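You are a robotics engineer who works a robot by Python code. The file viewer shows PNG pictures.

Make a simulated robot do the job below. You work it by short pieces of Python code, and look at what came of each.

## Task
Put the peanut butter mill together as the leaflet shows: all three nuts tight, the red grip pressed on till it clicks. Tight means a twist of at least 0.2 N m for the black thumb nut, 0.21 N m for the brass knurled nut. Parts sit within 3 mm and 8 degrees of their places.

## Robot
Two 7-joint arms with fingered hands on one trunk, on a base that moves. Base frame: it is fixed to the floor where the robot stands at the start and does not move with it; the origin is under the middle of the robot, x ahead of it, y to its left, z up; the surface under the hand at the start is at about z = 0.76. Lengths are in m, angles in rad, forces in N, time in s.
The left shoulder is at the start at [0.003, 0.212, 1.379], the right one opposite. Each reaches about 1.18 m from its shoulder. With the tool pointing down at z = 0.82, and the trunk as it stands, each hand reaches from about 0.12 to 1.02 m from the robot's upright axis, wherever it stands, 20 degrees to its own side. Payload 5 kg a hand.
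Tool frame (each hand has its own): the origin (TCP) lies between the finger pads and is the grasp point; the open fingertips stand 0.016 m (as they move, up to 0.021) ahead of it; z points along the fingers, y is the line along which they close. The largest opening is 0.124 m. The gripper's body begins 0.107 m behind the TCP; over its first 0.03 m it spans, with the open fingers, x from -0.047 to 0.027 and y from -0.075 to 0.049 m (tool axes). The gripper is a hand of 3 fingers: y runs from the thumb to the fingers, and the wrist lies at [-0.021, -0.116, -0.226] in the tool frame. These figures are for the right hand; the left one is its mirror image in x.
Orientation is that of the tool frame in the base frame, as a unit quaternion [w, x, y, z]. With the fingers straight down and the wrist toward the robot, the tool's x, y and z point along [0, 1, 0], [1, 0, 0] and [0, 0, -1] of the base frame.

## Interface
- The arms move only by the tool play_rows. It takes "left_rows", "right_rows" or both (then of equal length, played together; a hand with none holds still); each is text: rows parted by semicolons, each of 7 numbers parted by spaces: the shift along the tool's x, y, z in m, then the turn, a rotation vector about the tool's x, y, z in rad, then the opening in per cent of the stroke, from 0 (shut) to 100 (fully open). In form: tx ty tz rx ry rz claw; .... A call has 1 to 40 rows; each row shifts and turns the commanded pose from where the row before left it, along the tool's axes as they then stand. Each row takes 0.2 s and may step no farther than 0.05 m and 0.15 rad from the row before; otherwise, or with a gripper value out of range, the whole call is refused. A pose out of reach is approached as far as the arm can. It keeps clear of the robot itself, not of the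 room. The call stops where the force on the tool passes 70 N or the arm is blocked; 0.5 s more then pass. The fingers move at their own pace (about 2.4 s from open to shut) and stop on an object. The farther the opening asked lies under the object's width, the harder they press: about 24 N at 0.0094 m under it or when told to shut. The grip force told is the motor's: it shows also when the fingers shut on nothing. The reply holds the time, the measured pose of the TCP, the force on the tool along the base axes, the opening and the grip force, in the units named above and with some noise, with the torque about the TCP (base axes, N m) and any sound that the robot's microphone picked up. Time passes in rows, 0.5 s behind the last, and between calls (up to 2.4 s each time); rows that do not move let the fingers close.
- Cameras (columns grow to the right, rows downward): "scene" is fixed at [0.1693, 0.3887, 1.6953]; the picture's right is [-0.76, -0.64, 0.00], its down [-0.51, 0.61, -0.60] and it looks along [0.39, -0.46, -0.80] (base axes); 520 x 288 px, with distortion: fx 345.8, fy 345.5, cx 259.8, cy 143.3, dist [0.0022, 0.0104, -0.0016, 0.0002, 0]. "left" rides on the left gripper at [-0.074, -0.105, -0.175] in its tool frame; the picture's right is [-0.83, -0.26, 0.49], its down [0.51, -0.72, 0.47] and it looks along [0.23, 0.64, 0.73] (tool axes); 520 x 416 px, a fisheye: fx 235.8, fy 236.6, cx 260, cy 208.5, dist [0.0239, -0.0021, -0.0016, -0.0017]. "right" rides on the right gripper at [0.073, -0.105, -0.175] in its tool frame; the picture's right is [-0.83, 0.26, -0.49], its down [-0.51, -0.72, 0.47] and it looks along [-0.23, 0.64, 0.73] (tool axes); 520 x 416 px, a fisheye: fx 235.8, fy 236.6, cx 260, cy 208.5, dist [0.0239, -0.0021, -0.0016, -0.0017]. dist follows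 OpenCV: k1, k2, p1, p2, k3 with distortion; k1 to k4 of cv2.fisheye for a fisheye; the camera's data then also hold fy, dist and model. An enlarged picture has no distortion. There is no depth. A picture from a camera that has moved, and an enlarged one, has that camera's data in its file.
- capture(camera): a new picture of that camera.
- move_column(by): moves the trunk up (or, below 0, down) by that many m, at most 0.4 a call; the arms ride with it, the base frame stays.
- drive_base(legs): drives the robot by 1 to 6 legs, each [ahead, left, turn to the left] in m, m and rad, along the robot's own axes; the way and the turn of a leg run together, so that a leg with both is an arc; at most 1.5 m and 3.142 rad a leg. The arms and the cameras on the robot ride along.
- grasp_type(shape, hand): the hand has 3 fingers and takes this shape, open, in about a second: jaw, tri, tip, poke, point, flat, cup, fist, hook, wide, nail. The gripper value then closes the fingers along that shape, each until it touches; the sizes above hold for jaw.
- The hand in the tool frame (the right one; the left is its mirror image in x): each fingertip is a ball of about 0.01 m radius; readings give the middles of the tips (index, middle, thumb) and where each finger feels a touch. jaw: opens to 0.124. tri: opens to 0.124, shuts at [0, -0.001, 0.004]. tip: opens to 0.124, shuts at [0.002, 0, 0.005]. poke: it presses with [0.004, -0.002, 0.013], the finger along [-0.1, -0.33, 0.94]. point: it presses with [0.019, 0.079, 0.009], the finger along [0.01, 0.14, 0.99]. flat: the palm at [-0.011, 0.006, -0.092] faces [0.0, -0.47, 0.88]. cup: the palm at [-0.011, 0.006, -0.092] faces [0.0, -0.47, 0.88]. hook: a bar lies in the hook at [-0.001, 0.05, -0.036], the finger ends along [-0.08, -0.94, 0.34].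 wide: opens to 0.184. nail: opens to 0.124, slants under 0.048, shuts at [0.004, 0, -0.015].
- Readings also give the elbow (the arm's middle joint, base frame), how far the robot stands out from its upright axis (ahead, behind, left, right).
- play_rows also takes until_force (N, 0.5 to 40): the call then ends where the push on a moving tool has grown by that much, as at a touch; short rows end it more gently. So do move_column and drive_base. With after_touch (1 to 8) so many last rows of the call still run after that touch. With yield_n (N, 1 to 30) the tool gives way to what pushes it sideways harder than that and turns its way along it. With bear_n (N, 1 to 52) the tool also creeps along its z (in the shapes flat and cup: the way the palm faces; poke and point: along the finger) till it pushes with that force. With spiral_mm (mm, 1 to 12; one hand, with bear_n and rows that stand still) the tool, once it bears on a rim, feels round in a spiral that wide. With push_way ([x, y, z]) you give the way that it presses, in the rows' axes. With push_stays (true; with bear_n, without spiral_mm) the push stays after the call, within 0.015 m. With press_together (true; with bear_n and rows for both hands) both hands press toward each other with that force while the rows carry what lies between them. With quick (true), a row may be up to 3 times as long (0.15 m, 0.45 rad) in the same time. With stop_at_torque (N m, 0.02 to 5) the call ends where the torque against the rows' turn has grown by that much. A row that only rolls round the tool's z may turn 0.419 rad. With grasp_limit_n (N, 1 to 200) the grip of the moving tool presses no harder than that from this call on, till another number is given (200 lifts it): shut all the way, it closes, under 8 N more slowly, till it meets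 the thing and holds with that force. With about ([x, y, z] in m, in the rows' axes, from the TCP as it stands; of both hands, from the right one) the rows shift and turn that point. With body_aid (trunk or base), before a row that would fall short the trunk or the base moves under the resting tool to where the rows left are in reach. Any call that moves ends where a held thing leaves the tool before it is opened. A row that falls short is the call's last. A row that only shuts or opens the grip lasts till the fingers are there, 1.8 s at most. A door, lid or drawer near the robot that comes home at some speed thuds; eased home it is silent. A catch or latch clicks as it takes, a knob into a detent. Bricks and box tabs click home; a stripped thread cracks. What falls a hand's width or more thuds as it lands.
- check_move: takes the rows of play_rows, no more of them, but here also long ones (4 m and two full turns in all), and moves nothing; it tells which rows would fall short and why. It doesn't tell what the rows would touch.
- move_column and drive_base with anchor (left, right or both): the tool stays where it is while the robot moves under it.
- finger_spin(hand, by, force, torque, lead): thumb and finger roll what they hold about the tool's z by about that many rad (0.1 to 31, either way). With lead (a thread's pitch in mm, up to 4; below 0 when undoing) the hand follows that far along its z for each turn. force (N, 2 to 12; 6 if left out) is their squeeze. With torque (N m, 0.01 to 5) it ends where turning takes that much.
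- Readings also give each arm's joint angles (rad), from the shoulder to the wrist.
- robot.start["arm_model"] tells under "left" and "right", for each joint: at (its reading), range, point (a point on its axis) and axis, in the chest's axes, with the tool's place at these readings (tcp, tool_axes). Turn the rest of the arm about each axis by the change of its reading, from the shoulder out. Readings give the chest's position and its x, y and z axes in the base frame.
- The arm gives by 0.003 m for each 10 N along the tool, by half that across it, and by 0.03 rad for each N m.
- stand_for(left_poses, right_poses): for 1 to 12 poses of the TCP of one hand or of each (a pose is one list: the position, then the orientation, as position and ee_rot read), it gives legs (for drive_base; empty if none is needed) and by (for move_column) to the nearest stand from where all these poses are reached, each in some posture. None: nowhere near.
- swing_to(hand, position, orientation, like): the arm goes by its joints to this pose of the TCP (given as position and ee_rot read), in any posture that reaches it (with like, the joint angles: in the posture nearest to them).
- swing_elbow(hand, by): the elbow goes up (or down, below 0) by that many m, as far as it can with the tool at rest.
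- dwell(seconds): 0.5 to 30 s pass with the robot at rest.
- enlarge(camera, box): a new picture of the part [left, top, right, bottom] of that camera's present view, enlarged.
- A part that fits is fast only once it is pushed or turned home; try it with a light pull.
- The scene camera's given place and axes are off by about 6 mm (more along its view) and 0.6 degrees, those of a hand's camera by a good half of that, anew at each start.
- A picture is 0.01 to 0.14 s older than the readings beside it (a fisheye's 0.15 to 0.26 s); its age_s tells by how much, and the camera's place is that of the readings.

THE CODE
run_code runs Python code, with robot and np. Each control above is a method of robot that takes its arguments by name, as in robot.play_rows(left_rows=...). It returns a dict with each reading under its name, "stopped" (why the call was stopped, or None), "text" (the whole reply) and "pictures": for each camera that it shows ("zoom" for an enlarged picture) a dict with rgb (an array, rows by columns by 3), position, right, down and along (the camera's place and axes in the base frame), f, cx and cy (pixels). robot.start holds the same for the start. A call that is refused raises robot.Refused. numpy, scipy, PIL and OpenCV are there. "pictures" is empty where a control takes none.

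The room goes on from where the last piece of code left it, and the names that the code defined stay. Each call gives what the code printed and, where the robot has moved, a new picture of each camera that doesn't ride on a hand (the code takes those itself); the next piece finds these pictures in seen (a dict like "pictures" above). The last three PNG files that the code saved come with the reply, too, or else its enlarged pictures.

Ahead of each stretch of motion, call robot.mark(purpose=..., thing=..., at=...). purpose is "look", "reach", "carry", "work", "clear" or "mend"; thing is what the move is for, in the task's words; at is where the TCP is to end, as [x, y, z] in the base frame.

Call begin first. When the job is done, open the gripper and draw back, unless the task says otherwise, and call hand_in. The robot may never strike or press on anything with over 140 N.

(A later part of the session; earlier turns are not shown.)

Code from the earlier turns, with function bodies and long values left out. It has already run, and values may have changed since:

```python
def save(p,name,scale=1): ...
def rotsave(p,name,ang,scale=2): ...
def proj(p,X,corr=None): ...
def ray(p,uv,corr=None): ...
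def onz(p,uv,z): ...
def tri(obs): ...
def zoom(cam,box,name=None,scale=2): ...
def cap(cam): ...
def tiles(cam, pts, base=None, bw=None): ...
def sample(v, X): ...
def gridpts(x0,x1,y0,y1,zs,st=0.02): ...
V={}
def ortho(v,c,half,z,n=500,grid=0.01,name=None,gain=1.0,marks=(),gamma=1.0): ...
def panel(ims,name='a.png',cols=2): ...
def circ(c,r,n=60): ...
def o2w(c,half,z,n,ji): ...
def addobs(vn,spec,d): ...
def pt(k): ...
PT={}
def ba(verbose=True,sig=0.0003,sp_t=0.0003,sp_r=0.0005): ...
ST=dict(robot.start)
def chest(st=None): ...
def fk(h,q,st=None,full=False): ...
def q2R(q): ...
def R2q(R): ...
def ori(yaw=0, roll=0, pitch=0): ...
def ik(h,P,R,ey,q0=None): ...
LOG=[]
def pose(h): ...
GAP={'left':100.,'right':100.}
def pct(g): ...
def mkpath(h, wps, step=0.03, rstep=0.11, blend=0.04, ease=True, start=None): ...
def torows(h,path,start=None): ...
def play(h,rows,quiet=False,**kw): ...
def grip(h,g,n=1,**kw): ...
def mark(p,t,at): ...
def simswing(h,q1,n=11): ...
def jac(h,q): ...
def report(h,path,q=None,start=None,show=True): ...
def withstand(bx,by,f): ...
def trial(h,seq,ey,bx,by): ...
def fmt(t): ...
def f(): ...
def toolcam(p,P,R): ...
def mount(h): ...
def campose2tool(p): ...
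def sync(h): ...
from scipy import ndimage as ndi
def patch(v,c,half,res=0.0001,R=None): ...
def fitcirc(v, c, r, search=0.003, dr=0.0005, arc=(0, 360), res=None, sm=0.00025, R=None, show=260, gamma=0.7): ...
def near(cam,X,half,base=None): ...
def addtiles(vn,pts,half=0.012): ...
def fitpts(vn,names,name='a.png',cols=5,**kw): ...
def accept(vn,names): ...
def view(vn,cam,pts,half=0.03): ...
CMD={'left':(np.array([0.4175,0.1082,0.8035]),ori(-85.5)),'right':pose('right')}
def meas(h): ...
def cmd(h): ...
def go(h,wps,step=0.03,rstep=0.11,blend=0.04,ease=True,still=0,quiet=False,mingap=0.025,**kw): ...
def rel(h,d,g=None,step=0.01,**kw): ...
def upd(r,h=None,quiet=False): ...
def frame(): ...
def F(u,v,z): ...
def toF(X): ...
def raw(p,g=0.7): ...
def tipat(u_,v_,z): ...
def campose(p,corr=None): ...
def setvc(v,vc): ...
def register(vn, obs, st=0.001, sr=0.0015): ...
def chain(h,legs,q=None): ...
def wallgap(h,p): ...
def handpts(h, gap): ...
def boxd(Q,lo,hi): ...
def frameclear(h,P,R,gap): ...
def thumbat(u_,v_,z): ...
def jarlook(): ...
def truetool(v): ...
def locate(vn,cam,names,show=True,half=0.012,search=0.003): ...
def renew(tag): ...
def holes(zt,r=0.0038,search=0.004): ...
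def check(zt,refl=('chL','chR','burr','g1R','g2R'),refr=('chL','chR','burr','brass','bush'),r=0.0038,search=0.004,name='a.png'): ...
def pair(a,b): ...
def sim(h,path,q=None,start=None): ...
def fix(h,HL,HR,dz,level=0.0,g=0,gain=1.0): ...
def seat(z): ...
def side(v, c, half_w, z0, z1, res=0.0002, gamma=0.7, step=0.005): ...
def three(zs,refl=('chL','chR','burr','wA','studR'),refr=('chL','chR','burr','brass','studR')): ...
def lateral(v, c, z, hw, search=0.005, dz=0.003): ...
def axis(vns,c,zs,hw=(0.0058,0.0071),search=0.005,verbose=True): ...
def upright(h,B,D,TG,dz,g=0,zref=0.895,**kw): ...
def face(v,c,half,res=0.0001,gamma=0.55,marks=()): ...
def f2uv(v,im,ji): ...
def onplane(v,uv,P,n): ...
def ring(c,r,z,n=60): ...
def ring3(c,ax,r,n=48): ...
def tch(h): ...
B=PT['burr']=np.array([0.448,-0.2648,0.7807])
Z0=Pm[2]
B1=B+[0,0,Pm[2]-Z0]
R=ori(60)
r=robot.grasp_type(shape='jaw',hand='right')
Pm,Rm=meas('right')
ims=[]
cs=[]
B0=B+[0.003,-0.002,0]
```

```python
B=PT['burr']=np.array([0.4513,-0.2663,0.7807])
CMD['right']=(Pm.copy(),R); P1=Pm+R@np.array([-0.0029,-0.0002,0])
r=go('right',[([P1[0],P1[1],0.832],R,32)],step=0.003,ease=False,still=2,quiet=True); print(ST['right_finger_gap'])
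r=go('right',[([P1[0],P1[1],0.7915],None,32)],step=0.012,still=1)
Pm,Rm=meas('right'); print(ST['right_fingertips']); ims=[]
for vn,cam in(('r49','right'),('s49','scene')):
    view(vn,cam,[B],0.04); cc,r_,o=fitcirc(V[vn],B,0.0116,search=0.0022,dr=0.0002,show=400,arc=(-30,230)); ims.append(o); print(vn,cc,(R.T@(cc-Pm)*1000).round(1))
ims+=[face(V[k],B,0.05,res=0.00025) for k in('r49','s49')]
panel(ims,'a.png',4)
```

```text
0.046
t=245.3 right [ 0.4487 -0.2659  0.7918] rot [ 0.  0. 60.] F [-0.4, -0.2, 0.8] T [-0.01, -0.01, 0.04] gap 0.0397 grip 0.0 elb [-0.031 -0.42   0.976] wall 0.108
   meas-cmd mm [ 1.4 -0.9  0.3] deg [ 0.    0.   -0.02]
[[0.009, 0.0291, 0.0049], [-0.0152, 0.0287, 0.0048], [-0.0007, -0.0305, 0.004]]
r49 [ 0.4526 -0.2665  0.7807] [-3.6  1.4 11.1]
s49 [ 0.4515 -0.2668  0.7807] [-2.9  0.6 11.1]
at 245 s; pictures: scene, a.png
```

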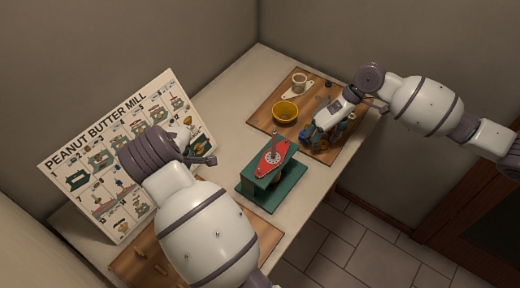

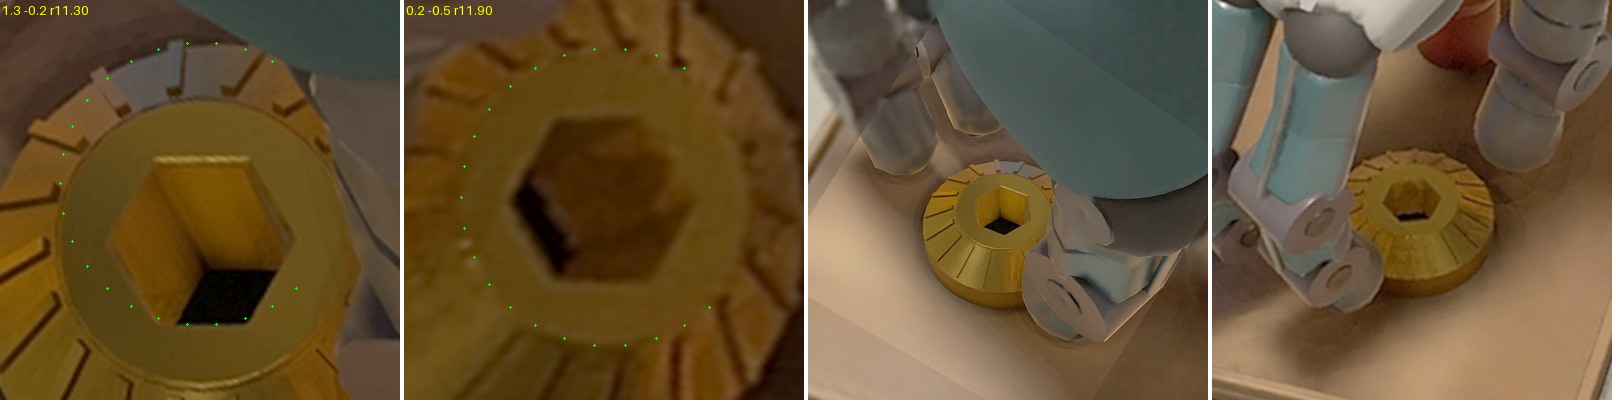

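```python
r=rel('right',[0,0,-0.0085],step=0.003,ease=False,quiet=True)
r=play('right',['0 0 0 0 0 0 32']*5+['0 0 0 0 0 0 0']*3,bear_n=16,grasp_limit_n=14); tch('right')
```

```text
t=248.4 right [ 0.4472 -0.2671  0.7808] rot [-0.1  0.1 59.9] F [0.1, -1.2, 14.9] T [-0.02, 0.12, -0.05] gap 0.0306 grip 1.7 elb [-0.032 -0.415  0.97 ] wall 0.113
   stopped: None {'right_mean force': [-0.21, -0.31, 14.95], 'right_touch': [[0.0114, 0.0247, 0.0152], None, [0.0033, -0.0338, 0.0155]]}
tips [[0.0078, 0.0242, 0.0042], [-0.0144, 0.0258, 0.0042], [-0.0003, -0.0305, 0.004]] rel [[3.6, 0.5, 11.0], None, [3.6, -3.3, 11.5]]
at 248 s; pictures: scene
```

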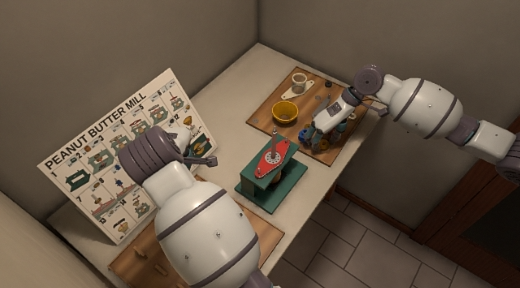

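```python
r=play('right',['0 0 0 0 0 0 0']*4,bear_n=14,grasp_limit_n=14); tch('right')
```

```text
t=249.4 right [ 0.4476 -0.2668  0.7805] rot [ 0.1 -0.3 59.9] F [-1.2, -1.6, 13.8] T [0.05, 0.14, -0.02] gap 0.0318 grip 5.2 elb [-0.032 -0.413  0.97 ] wall 0.115
   stopped: None {'right_mean force': [-1.25, -0.42, 13.78], 'right_touch': [[0.0118, 0.0238, 0.0138], [-0.013, 0.0165, 0.0087], [0.0021, -0.0278, 0.0133]]}
tips [[0.0088, 0.0251, 0.0052], [-0.0154, 0.0245, 0.0039], [0.0004, -0.0289, 0.0038]] rel [[3.0, -1.3, 8.6], [2.4, -8.0, 4.8], [1.7, 1.1, 9.5]]
at 249 s; pictures: scene
```

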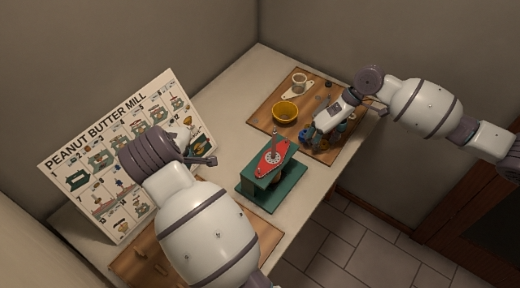

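```python
r=play('right',['0 0 0 0 0 0 0']*6,bear_n=6,grasp_limit_n=14); tch('right')
```

```text
t=250.8 right [ 0.4478 -0.2666  0.7806] rot [ 0.  -0.2 59.9] F [-0.4, -1.6, 5.5] T [0.0, 0.03, -0.04] gap 0.0309 grip 5.1 elb [-0.033 -0.417  0.972] wall 0.111
   stopped: None {'right_mean force': [-1.32, -0.63, 6.39], 'right_touch': [[0.0107, 0.0205, 0.012], [-0.0131, 0.0181, 0.0088], [-0.0012, -0.0216, 0.01]]}
tips [[0.0088, 0.0251, 0.0052], [-0.0154, 0.0245, 0.0039], [-0.0002, -0.0273, 0.0034]] rel [[1.9, -4.6, 6.8], [2.3, -6.4, 4.9], [-1.0, 5.7, 6.6]]
at 251 s; pictures: scene
```

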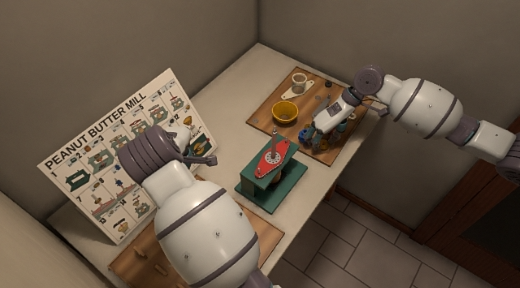

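```python
Pm,Rm=meas('right'); CMD['right']=(Pm-[0,0,0.0018],R); Z0=Pm[2]
mark('carry','brass burr',[0.4996,-0.0574,0.94])
r=rel('right',[0,0,0.010],step=0.002,ease=False,still=3); tch('right')
```

```text
t=253.7 right [ 0.4483 -0.2678  0.7889] rot [-0.1 -0.3 59.7] F [0.9, 0.3, 3.7] T [0.04, -0.02, 0.01] gap 0.0243 grip 4.9 elb [-0.034 -0.418  0.971] wall 0.110
   stopped: None {'right_mean force': [0.34, 0.24, 1.02], 'right_touch': [[0.0019, 0.0193, 0.0145], [-0.0096, 0.0188, 0.0155], [-0.0007, -0.0116, 0.0094]]}
   meas-cmd mm [ 0.5 -1.2  0.1] deg [ 0.05 -0.25 -0.27]
tips [[0.0083, 0.0182, 0.0044], [-0.0159, 0.0216, 0.0039], [-0.0007, -0.0179, 0.0034]] rel [[-6.4, 1.1, 10.1], [6.3, -2.8, 11.6], [0.0, 6.3, 6.0]]
at 254 s; pictures: scene
```

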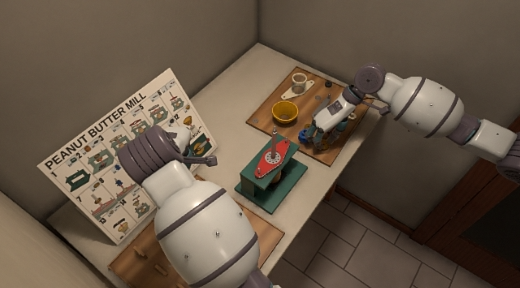

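```python
mark('mend','brass burr',[0.448,-0.267,0.79])
r=grip('right',34,1)
Pm,Rm=meas('right'); ims=[]
for vn,cam in(('r49','right'),('l49','left'),('s49','scene')):
    view(vn,cam,[B],0.06); ims.append(face(V[vn],B,0.05,res=0.00017,marks=[ring(B,0.0115,B[2])]))
panel(ims,'a.png',3)
```

```text
t=254.7 right [ 0.4464 -0.267   0.7879] rot [ 0.   0.  59.7] F [-0.3, 0.0, -0.4] T [-0.02, 0.02, -0.01] gap 0.0425 grip 0.1 elb [-0.034 -0.418  0.971] wall 0.110
   stopped: None {'right_mean force': [0.18, 0.02, 1.48]}
at 255 s; pictures: scene, a.png
```

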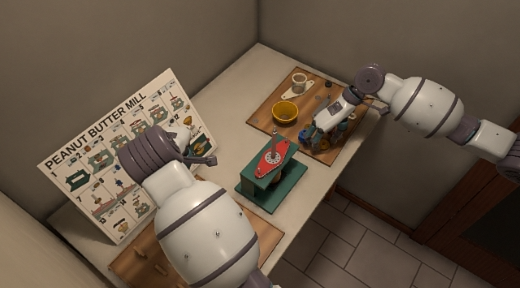

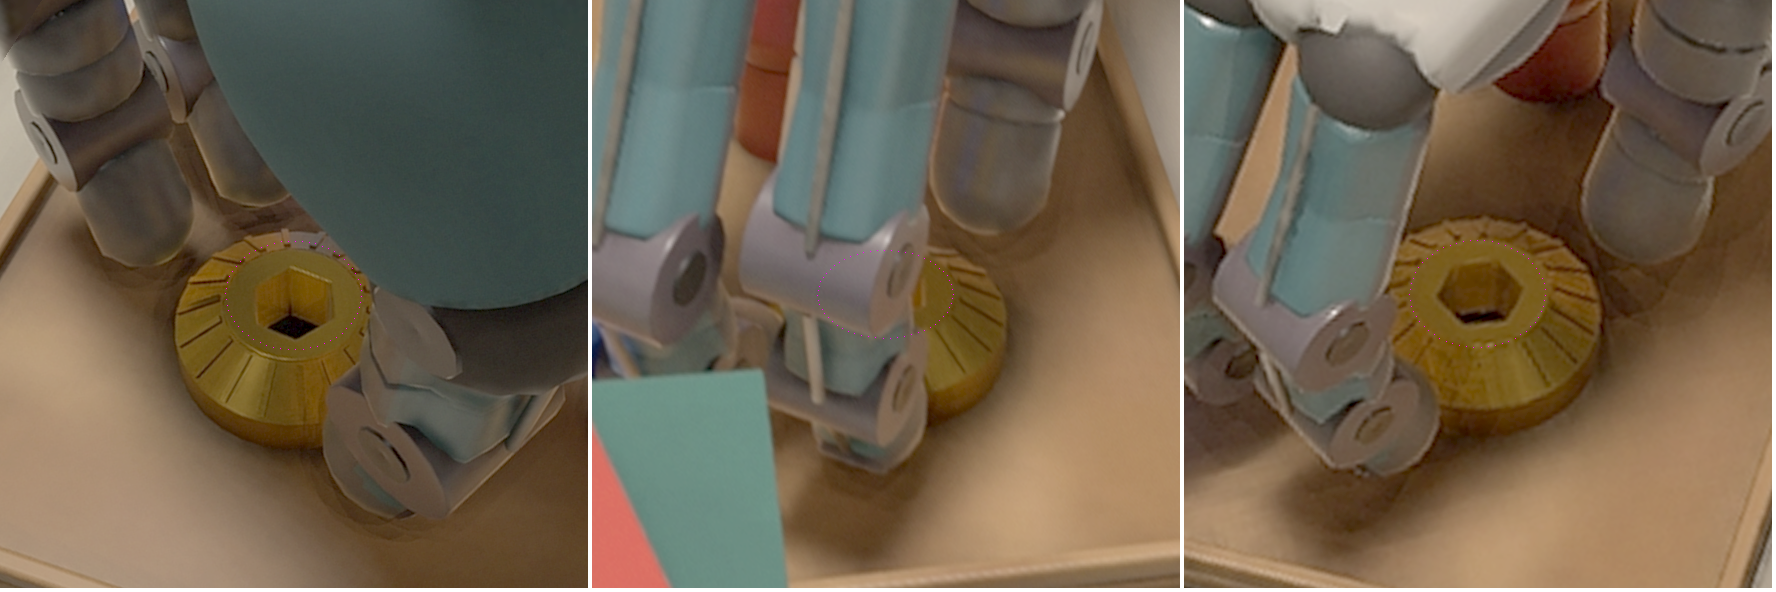

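```python
Cn=np.array([0.39,-0.215,0.772]); ims=[]
for vn,cam in(('r51','right'),('l51','left'),('s51','scene')):
    view(vn,cam,[Cn+[.01,-.01,0]],0.035); addtiles(vn,[Cn],0.012); ims.append(ortho(V[vn],Cn+[.012,-.012,0],0.03,0.772,n=600,grid=0.01,gamma=.7))
panel(ims,'a.png',3)
panel([face(V[k],Cn,0.02,res=0.00007) for k in('r51','l51','s51')],'b.png',3)
```

```text
at 255 s; pictures: a.png, b.png
```

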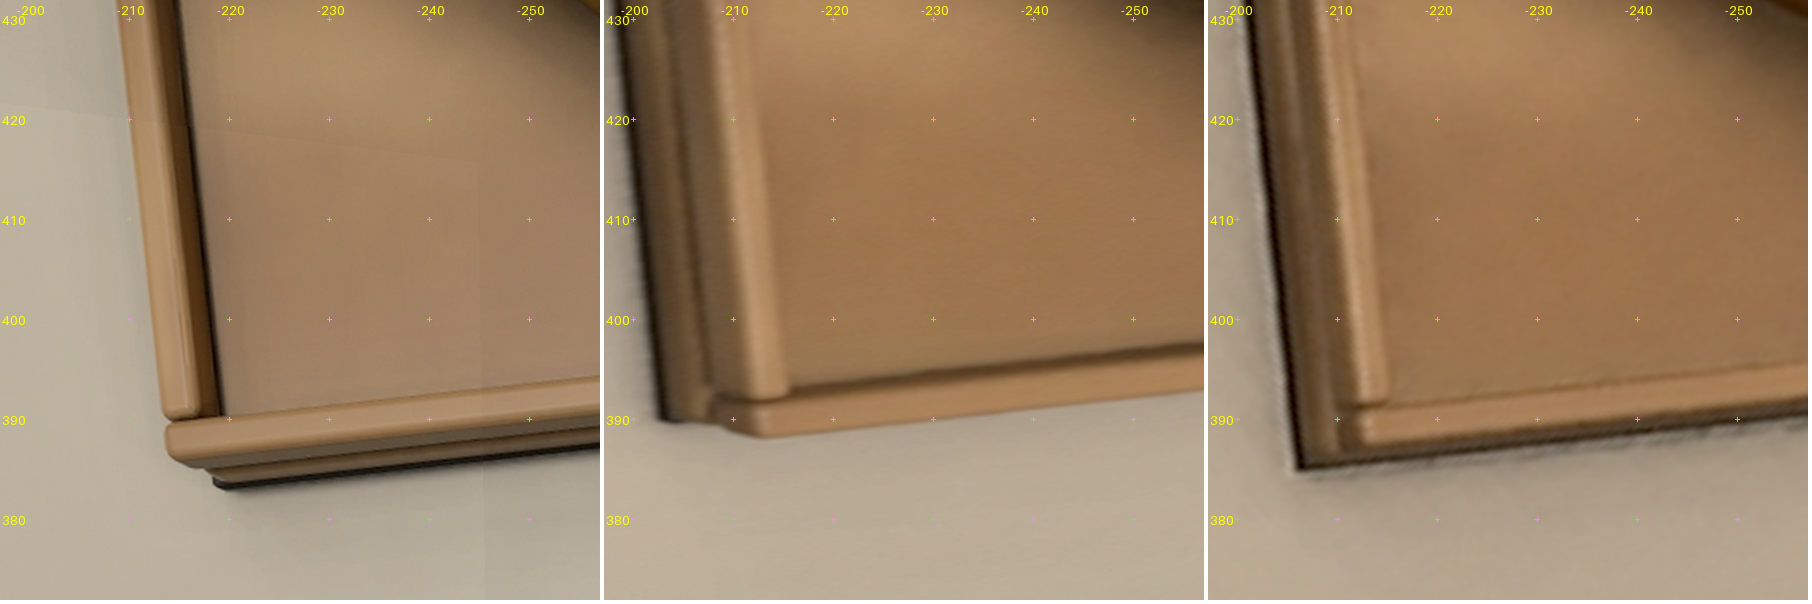

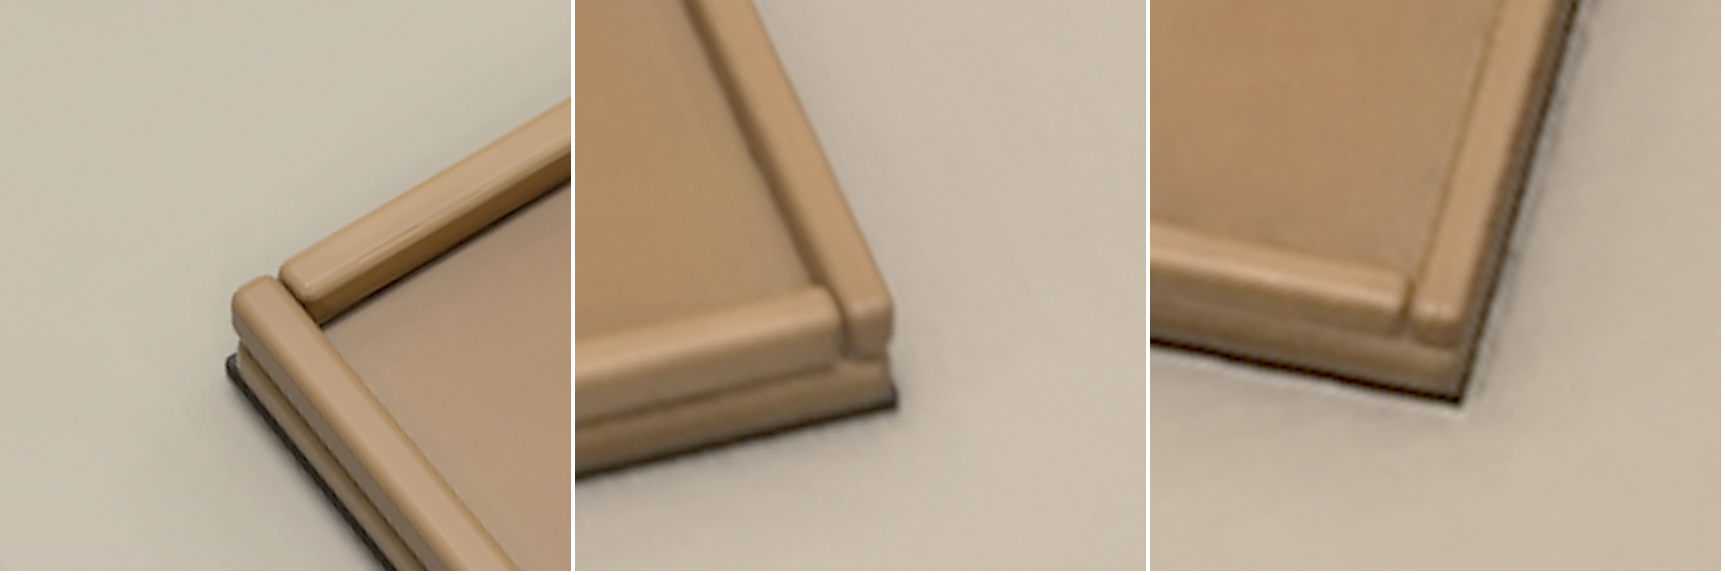

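```python
mark('mend','brass burr',[0.446,-0.263,0.7635])
R=ori(60); P1=B+R@np.array([0.0055,0.0008,0]); CMD['right']=(meas('right')[0],R)
r=go('right',[([0.447,-0.266,0.81],R,None),([P1[0],P1[1],0.841],R,None)],step=0.02,quiet=True)
r=robot.grasp_type(shape='nail',hand='right'); upd(r,'right'); GAP['right']=100
r=go('right',[([P1[0],P1[1],0.832],R,38)],step=0.003,ease=False,still=3,quiet=True); print(ST['right_finger_gap'])
r=go('right',[([P1[0],P1[1],0.778],None,38)],step=0.012,still=2)
Pm,Rm=meas('right'); ims=[]
for vn,cam in(('r49','right'),('s49','scene')):
    view(vn,cam,[B],0.04); cc,r_,o=fitcirc(V[vn],B,0.0116,search=0.002,dr=0.0002,show=400,arc=(30,250)); ims.append(o); print(vn,cc,(R.T@(cc-Pm)*1000).round(1))
ims+=[face(V[k],B,0.05,res=0.00025) for k in('r49','s49')]
panel(ims,'a.png',4)
```

```text
t=257.1 right [ 0.4478 -0.2625  0.8419] rot [ 0.   0.  59.7] F [1.0, 0.0, -0.4] T [0.0, 0.0, -0.01] gap 0.1102 grip 0.0 elb [-0.023 -0.424  0.98 ] wall 0.103
0.0478
t=262.0 right [ 0.4461 -0.2612  0.7798] rot [ 0.   0.  59.7] F [0.0, -0.9, -0.4] T [0.02, -0.01, 0.05] gap 0.0481 grip 0.0 elb [-0.031 -0.411  0.969] wall 0.117
   stopped: None {'right_mean force': [-0.14, 0.25, -0.1]}
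   meas-cmd mm [-0.8  1.7  1.8] deg [ 0.    0.   -0.27]
r49 [ 0.4498 -0.2669  0.7807] [-6.1 -3.1 -0.9]
s49 [ 0.4512 -0.2676  0.7807] [-7.6 -3.  -0.9]
at 262 s; pictures: scene, a.png
```

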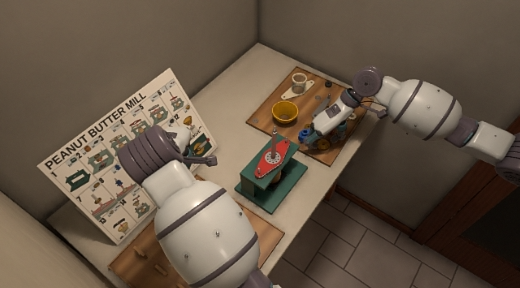

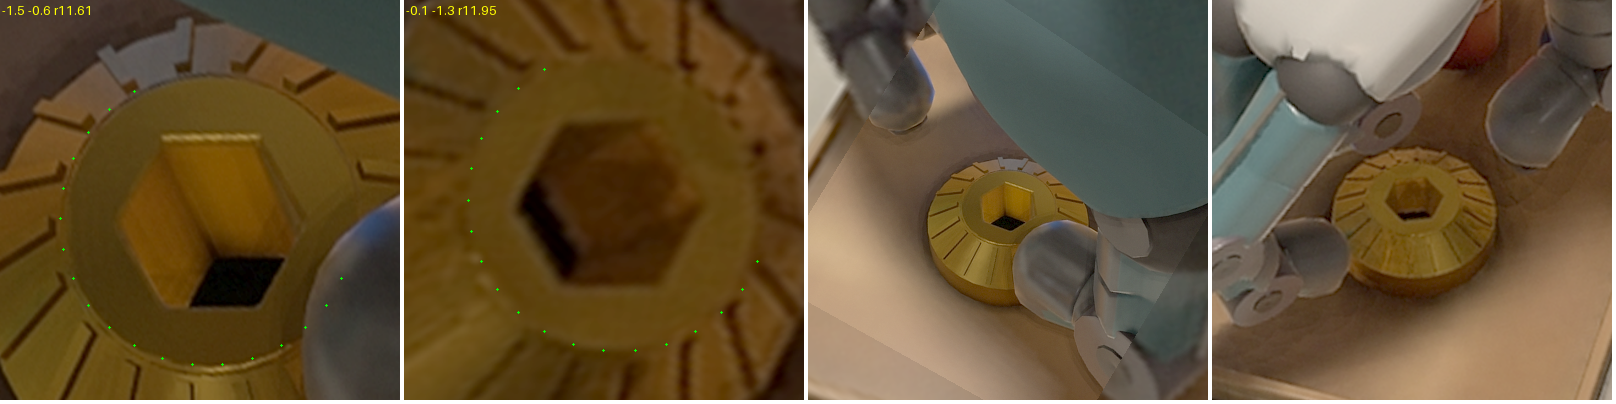

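```python
B=PT['burr']=np.array([0.451,-0.2672,0.7807])
P1=cmd('right')[0]+R@np.array([-0.001,-0.002,0])
r=go('right',[([P1[0],P1[1],0.773],None,None),([P1[0],P1[1],0.7622],None,None)],step=0.003,blend=0,ease=False,until_force=2.5,still=1); tch('right')
r=grip('right',0,1,grasp_limit_n=7); tch('right')
Pm,Rm=meas('right'); ims=[]
for vn,cam in(('r49','right'),('s49','scene')):
    view(vn,cam,[B],0.04); cc,r_,o=fitcirc(V[vn],B,0.0116,search=0.002,dr=0.0002,show=400,arc=(30,250)); ims.append(o); print(vn,cc,(R.T@(cc-Pm)*1000).round(1))
ims+=[face(V[k],B,0.05,res=0.00025) for k in('r49','s49')]
panel(ims,'a.png',4)
```

```text
t=263.9 right [ 0.4472 -0.2643  0.7634] rot [ 0.   0.  59.7] F [-0.3, 0.6, 0.2] T [-0.01, 0.0, -0.01] gap 0.0481 grip 0.1 elb [-0.03  -0.411  0.969] wall 0.116
   meas-cmd mm [0.4 0.8 1.2] deg [ 0.    0.   -0.27]
no touch
t=265.4 right [ 0.4478 -0.2646  0.7629] rot [ 0.   0.  59.7] F [0.4, -1.5, 2.5] T [-0.03, 0.01, -0.03] gap 0.0321 grip 7.1 elb [-0.03  -0.411  0.969] wall 0.116
   stopped: None {'right_mean force': [-0.26, -0.08, 0.61], 'right_touch': [[-0.0014, 0.018, -0.0067], None, [-0.003, -0.0203, -0.0064]]}
tips [[0.0032, 0.0249, -0.0149], [-0.0132, -0.0053, -0.0631], [0.0036, -0.029, -0.0158]] rel [[-4.6, -6.9, 8.2], None, [-6.6, 8.7, 9.4]]
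r49 [ 0.4506 -0.2678  0.7807] [ -4.   -1.4 -17.8]
s49 [ 0.4521 -0.267   0.7807] [ -4.9   0.1 -17.8]
at 265 s; pictures: scene, a.png
```

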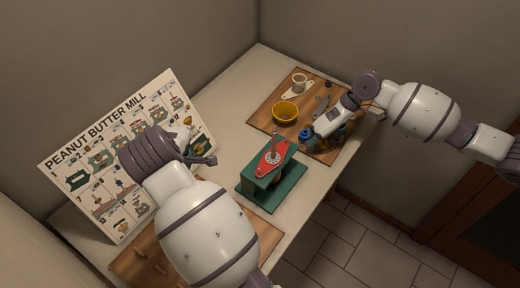

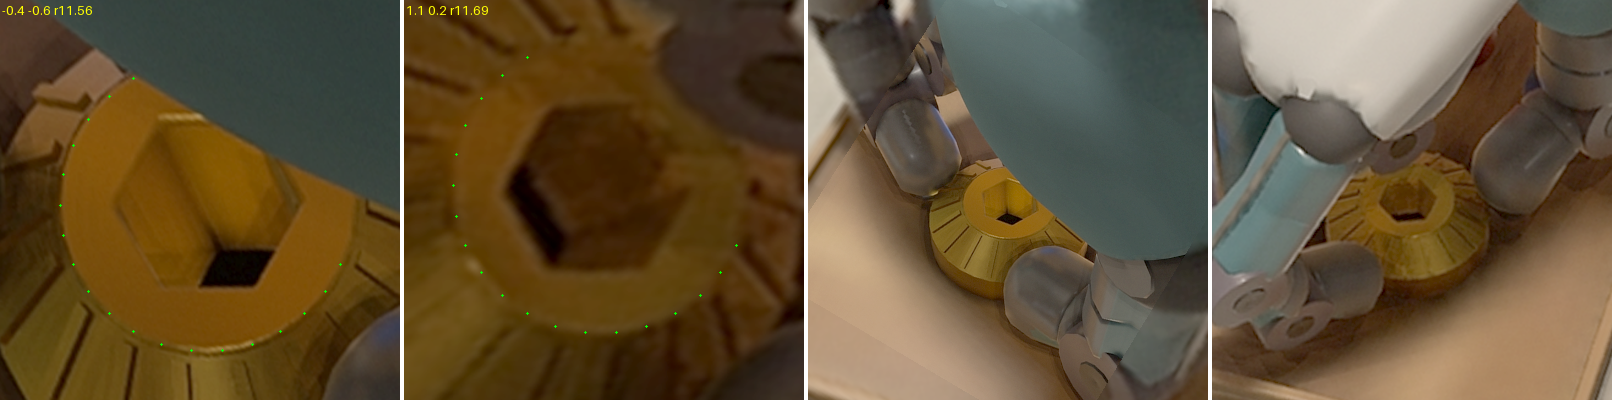

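```python
Z0=Pm[2]; PG=cmd('right')[0].copy(); BT=R.T@(np.array([0.4513,-0.2674,0])-PG); BT[2]=0; print(BT)
r=rel('right',[0,0,0.0075],step=0.0025,ease=False,still=2); tch('right')
Pm,Rm=meas('right'); ims=[]
for vn,cam in(('r50','right'),('l50','left'),('s50','scene')):
    view(vn,cam,[B],0.045); ims.append(face(V[vn],B,0.04,res=0.00013,marks=[ring(B,0.0115,B[2]),ring(B,0.0205,0.766)]))
panel(ims,'a.png',3)
```

```text
[-0.0051  0.0002  0.    ]
t=267.0 right [ 0.4492 -0.2651  0.7712] rot [ 0.   0.  59.7] F [0.2, 0.6, -0.9] T [-0.01, 0.02, -0.02] gap 0.031 grip 7.2 elb [-0.033 -0.415  0.97 ] wall 0.113
   stopped: None {'right_mean force': [0.32, -0.19, -1.13], 'right_touch': [[-0.0011, 0.0178, -0.0062], None, [-0.0015, -0.0214, -0.0055]]}
   meas-cmd mm [ 2.4 -0.   1.5] deg [ 0.    0.   -0.27]
tips [[0.0032, 0.0249, -0.0149], [-0.0131, -0.0027, -0.0708], [0.0025, -0.0274, -0.0169]] rel [[-4.3, -7.1, 8.7], None, [-4.0, 6.0, 11.4]]
at 267 s; pictures: scene, a.png
```

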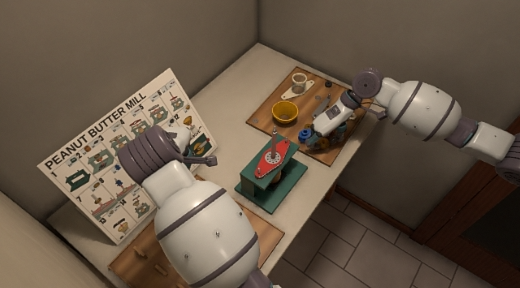

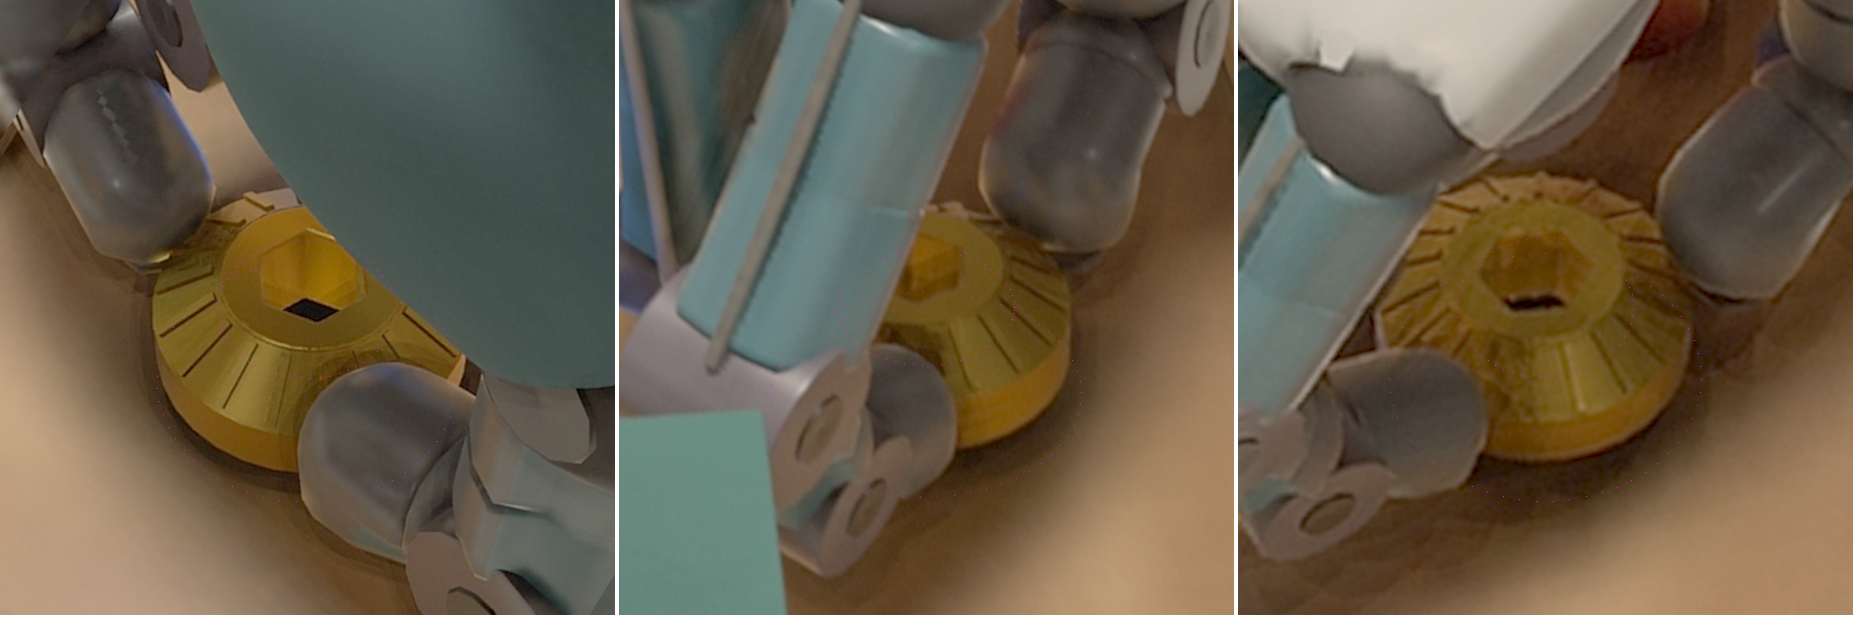

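```python
from scipy.optimize import least_squares, minimize
def edgefit(views,rings,c0,ax0,arcs,iters=4,search=0.0015,show=True,sm=0.00018,prior=None):
    # rings: list of (axial offset from c, radius); arcs[(view,ring index)] = list of (a0,a1) world azimuth ranges that are visible
    c=np.array(c0,float); w=np.array(ax0[:2],float)/ax0[2]
    def pts(c,w,k,a):
        ax=np.r_[w,1.]; ax/=np.linalg.norm(ax); e=np.array([1.,0,0])-ax*ax[0]; e/=np.linalg.norm(e); f=np.cross(ax,e)
        return c+ax*rings[k][0]+rings[k][1]*(np.cos(a)[:,None]*e+np.sin(a)[:,None]*f)
    for it in range(iters):
        OB=[]; sr=search/(1.6**it)
        for (vn,k),al in arcs.items():
            v=V[vn]; C=campose(v)[0]; a=np.radians(np.concatenate([np.arange(x,y,5.) for x,y in al]))
            X=pts(c,w,k,a); t=pts(c,w,k,a+.01)-X; d=X-C; d/=np.linalg.norm(d,axis=1)[:,None]; n=np.cross(t,d); n/=np.linalg.norm(n,axis=1)[:,None]; t/=np.linalg.norm(t,axis=1)[:,None]
            s=np.arange(-sr-.0006,sr+.0006,0.00005); tt=np.array([-.0004,-.0002,0,.0002,.0004])
            G=X[:,None,None]+s[None,:,None,None]*n[:,None,None]+tt[None,None,:,None]*t[:,None,None]
            im=sample(v,G.reshape(len(a),-1,3)).reshape(len(a),len(s),5,3).astype(float).mean(2)
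            g=np.linalg.norm(ndi.gaussian_filter1d(np.log(im+12),sm/0.00005,axis=1,order=1),axis=2)*np.exp(-.5*(s/sr)**2)
            g=ndi.uniform_filter1d(g,3,axis=0); j=g.argmax(1)
            OB.append((vn,k,a,n,X+s[j][:,None]*n))
        def res(x): return np.concatenate([((pts(x[:3],x[3:],k,a)-Y)*n).sum(1)/0.00012 for vn,k,a,n,Y in OB]+([prior(x)] if prior else []))
        s_=least_squares(res,np.r_[c,w],loss='cauchy',x_scale=[1e-3]*3+[.05]*2); c,w=s_.x[:3],s_.x[3:]
    ax=np.r_[w,1.]; ax/=np.linalg.norm(ax); rr=res(s_.x)
    ims=[face(V[vn],c,max(r for _,r in rings)*1.5,res=max(r for _,r in rings)*3/450,marks=[pts(c,w,k,np.linspace(0,6.28,150)) for k in range(len(rings))]) for vn in views] if show else []
    return c,ax,np.median(np.abs(rr))*.12,ims
BR=[(0,0.0116),(-0.0065,0.0205),(-0.0147,0.0205)]
for vn in('s50','l50','r50'):
    arcs={'s50':{('s50',0):[(120,400)],('s50',1):[(100,190),(280,380)],('s50',2):[(95,180)]},'l50':{('l50',0):[(120,270)],('l50',1):[(110,200)],('l50',2):[(110,170)]},'r50':{('r50',0):[(20,260)],('r50',1):[(90,190)],('r50',2):[(125,190)]}}[vn]
    if vn=='s50': AR={}
    AR.update(arcs)
c,ax,e,ims=edgefit(['r50','l50','s50'],BR,B+[0.002,-0.001,0.006],np.array([0.1,-0.05,1]),AR,search=0.002)
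print(c,ax,e,'tool',(R.T@(c-Pm)*1000).round(1),R.T@ax,np.degrees(np.arccos(ax[2])))
panel(ims,'a.png',3)
```

```text
[ 0.4527 -0.2678  0.7876] [-0.0231 -0.0323  0.9992] 0.11188528192916722 tool [ -4.4  -0.6 -16.4] [ 0.0039 -0.0395 -0.9992] 2.276202322276498
at 267 s; pictures: a.png
```

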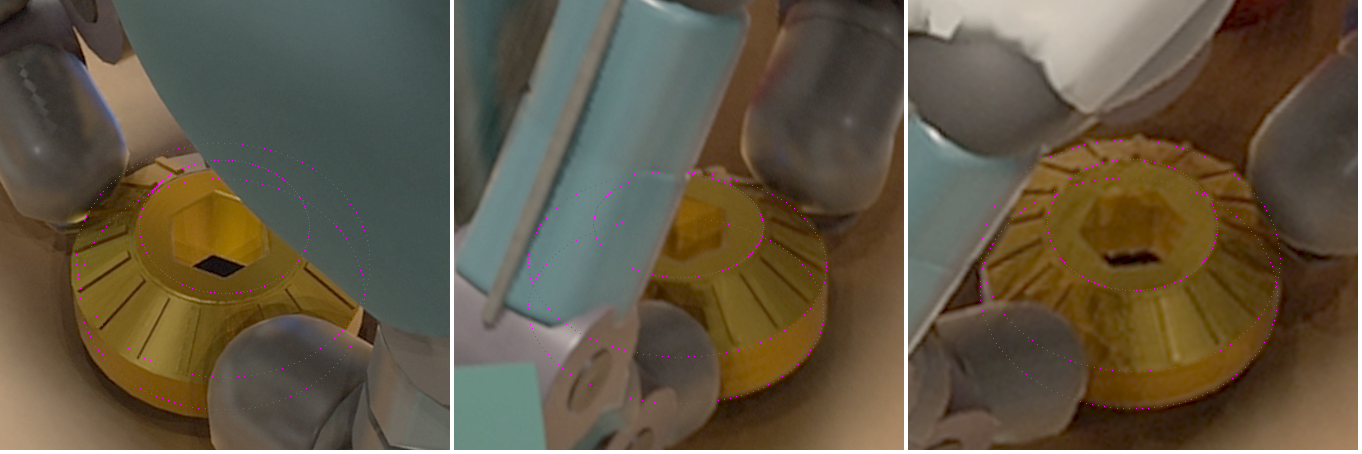

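```python
BT=np.array([-0.0044,-0.0006,0])
for yaw in(53.3,-6.7):
    R2=ori(yaw); T=np.array([0.4996,-0.0574,1.031])-R2@BT
    p=mkpath('right',[([0.448,-0.263,0.90],ori(60),0),([0.47,-0.17,1.045],ori((60+2*yaw)/3),0),(T+[0,0,.012],R2,0),(T-[0,0,.045],R2,0),(T-[0,0,.06],ori(yaw,32),0),(T-[0,0,.14],ori(yaw,32),0)],start=cmd('right')); report('right',p,start=cmd('right'))
```

```text
sim: rows 25 elbow gap 0.093 wrist gap 0.165 joint margin 0.35 end elbow [ 0.107 -0.318  1.021] q [ 0.75  0.22 -0.33  1.21  1.17 -1.51 -0.45]
  sim: rows 27 elbow gap 0.094 wrist gap 0.165 joint margin 0.25 end elbow [-0.026 -0.323  0.942] q [ 0.42  0.23 -0.32  1.74  0.42 -1.12  0.69]
at 267 s; pictures: none, as the robot has not moved
```

```python
R2=ori(53.6); T=np.array([0.4996,-0.0574,1.031])-R2@BT-[0.0012,0,0.001]
mark('carry','brass burr',[T[0],T[1],0.89])
r=go('right',[([0.447,-0.264,0.90],ori(60),0),([0.472,-0.165,1.046],ori(56),0),(T+[0,0,.014],R2,0),(T,R2,0)],step=[0.02,0.025,0.02,0.006],blend=[0.05,0.05,0.008],still=2); tch('right')
Pm,Rm=meas('right'); B1=Pm+Rm@np.array([-0.0044,-0.0006,-0.0164]); TIP=np.array([0.4996,-0.0574,1.022]); ims=[]
for vn,cam in(('r52','right'),('l52','left'),('s52','scene')):
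    view(vn,cam,[B1-[0,0,.01]],0.035); addtiles(vn,[B1,TIP],0.015); ims.append(face(V[vn],B1-[0,0,.012],0.04,res=0.00013,marks=[ring(B1,0.0116,B1[2]),ring(B1,0.0205,B1[2]-.0147),TIP]))
panel(ims,'a.png',3)
```

```text
t=272.0 right [ 0.4964 -0.0534  1.0317] rot [ 0.   0.  53.6] F [0.1, -0.3, -0.4] T [0.02, 0.01, 0.01] gap 0.031 grip 7.0 elb [ 0.108 -0.324  1.02 ] wall 0.213
   stopped: None {'right_mean force': [0.39, 0.11, -1.33], 'right_touch': [[-0.0022, 0.0186, -0.0062], None, [-0.003, -0.02, -0.0058]]}
   meas-cmd mm [1.2 0.9 1.7] deg [0.   0.   0.04]
tips [[0.0032, 0.0249, -0.0149], [-0.0131, -0.0027, -0.0708], [0.0025, -0.0274, -0.0169]] rel [[-5.4, -6.3, 8.7], None, [-5.5, 7.4, 11.1]]
at 272 s; pictures: scene, a.png
```

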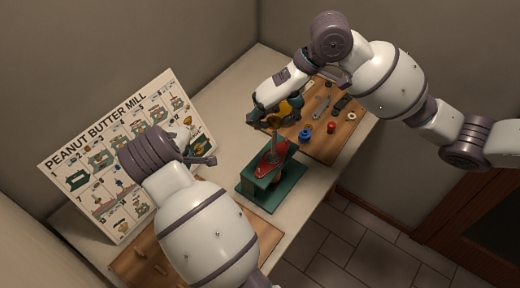

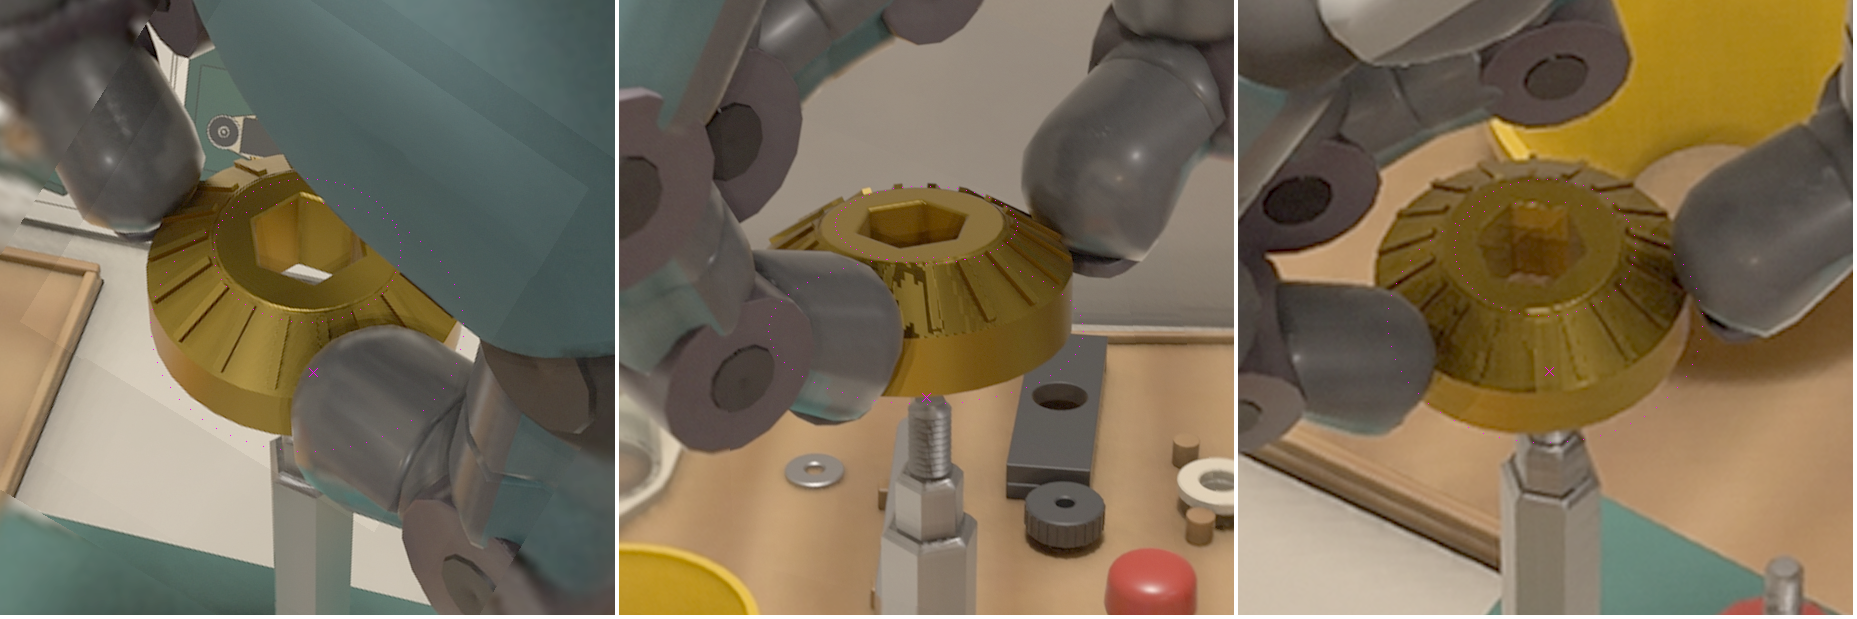

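```python
BR=[(0,0.0116),(-0.0068,0.0205),(-0.0147,0.0205)]
AR={('s52',0):[(0,360)],('s52',1):[(90,190),(280,380)],('s52',2):[(90,180)],('l52',0):[(80,400)],('l52',1):[(95,180)],('l52',2):[(90,175)]}
c,ax,e,ims=edgefit(['l52','s52'],BR,B1+[0.0018,0,0],np.array([0.05,0,1]),AR,search=0.0015)
print(c,ax,e,'bottom',c-ax*0.0147,'tool',(Rm.T@(c-Pm)*1000).round(1),Rm.T@ax,np.degrees(np.arccos(ax[2])))
AR2={('r52',0):[(40,240)],('r52',1):[(80,190)],('r52',2):[(110,190)]}
c2,ax2,e2,ims2=edgefit(['r52'],BR,c+[-0.001,0.001,0],ax,AR2,search=0.0015,prior=lambda x:np.array([(x[2]-c[2])/0.0001]))
print(c2,ax2,e2,'bottom',c2-ax2*0.0147)
ims3=[side(V[k],TIP,0.022,0.975,1.02,res=0.0001) for k in('l52','s52','r52')]
panel(ims+ims2+ims3,'a.png',3)
for k in('r52','l52','s52'):
    C=campose(V[k])[0]; d=C-TIP; print(k,np.degrees(np.arctan2(d[1],d[0])),np.degrees(np.arctan2(d[2],np.hypot(*d[:2]))))
```

```text
[ 0.5015 -0.056   1.049 ] [ 0.0336 -0.0207  0.9992] 0.09244529114597834 bottom [ 0.501  -0.0557  1.0343] tool [ -5.6   1.  -17.3] [-0.0394  0.0032 -0.9992] 2.262883948031017
[ 0.5027 -0.0554  1.0465] [ 0.0118 -0.0345  0.9993] 0.03292862025406663 bottom [ 0.5025 -0.0549  1.0318]
r52 -161.9291555497404 54.46643384230895
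l52 97.27391145729189 29.906384346586886
s52 126.29610406741081 50.45491784279481
at 272 s; pictures: a.png
```

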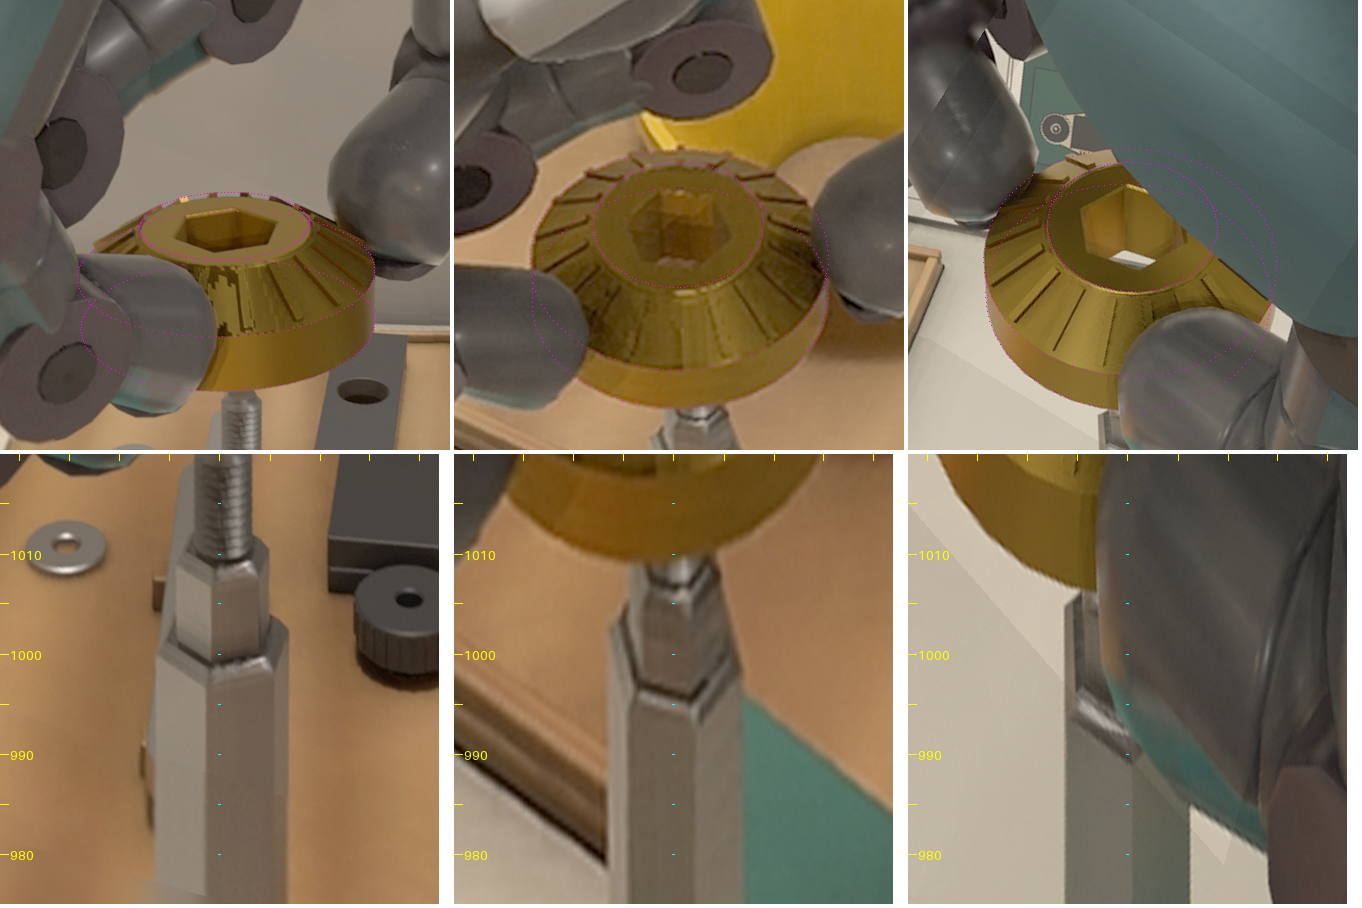

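```python
P=cmd('right')[0]+[-0.0015,-0.0018,0]
r=go('right',[(P-[0,0,0.008],None,None),(P-[0,0,0.029],None,None)],step=0.005,blend=0.003,ease=False,still=2,until_force=3); tch('right')
Pm,Rm=meas('right'); B1=Pm+Rm@np.array([-0.0056,0.001,-0.0173]); ims=[]
for vn,cam in(('r52','right'),('l52','left'),('s52','scene')):
    view(vn,cam,[B1-[0,0,.015]],0.035); addtiles(vn,[B1],0.015)
c,ax,e,ims=edgefit(['l52','s52','r52'],BR,B1,ax,AR,search=0.0012)
print(c,ax,e,'bottom',c-ax*0.0147)
panel(ims+[ortho(V[k],c,0.012,c[2],n=450,grid=0.005,gamma=.6) for k in('l52','s52','r52')],'a.png',3)
```

```text
t=273.8 right [ 0.495  -0.056   1.0015] rot [ 0.   0.  53.6] F [0.8, 0.5, -0.3] T [0.01, 0.0, 0.02] gap 0.031 grip 6.8 elb [ 0.092 -0.32   1.012] wall 0.214
   stopped: None {'right_mean force': [0.32, 0.88, -1.53], 'right_touch': [[-0.0017, 0.0191, -0.0071], None, [-0.0025, -0.0202, -0.0057]]}
   meas-cmd mm [1.3 0.1 0.5] deg [0.   0.   0.04]
tips [[0.0032, 0.0249, -0.0149], [-0.0131, -0.0027, -0.0708], [0.0025, -0.0274, -0.0169]] rel [[-4.9, -5.8, 7.8], None, [-5.0, 7.2, 11.2]]
[ 0.5007 -0.0582  1.0199] [ 0.0363 -0.0162  0.9992] 0.07248673728261701 bottom [ 0.5001 -0.0579  1.0052]
at 274 s; pictures: scene, a.png
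```

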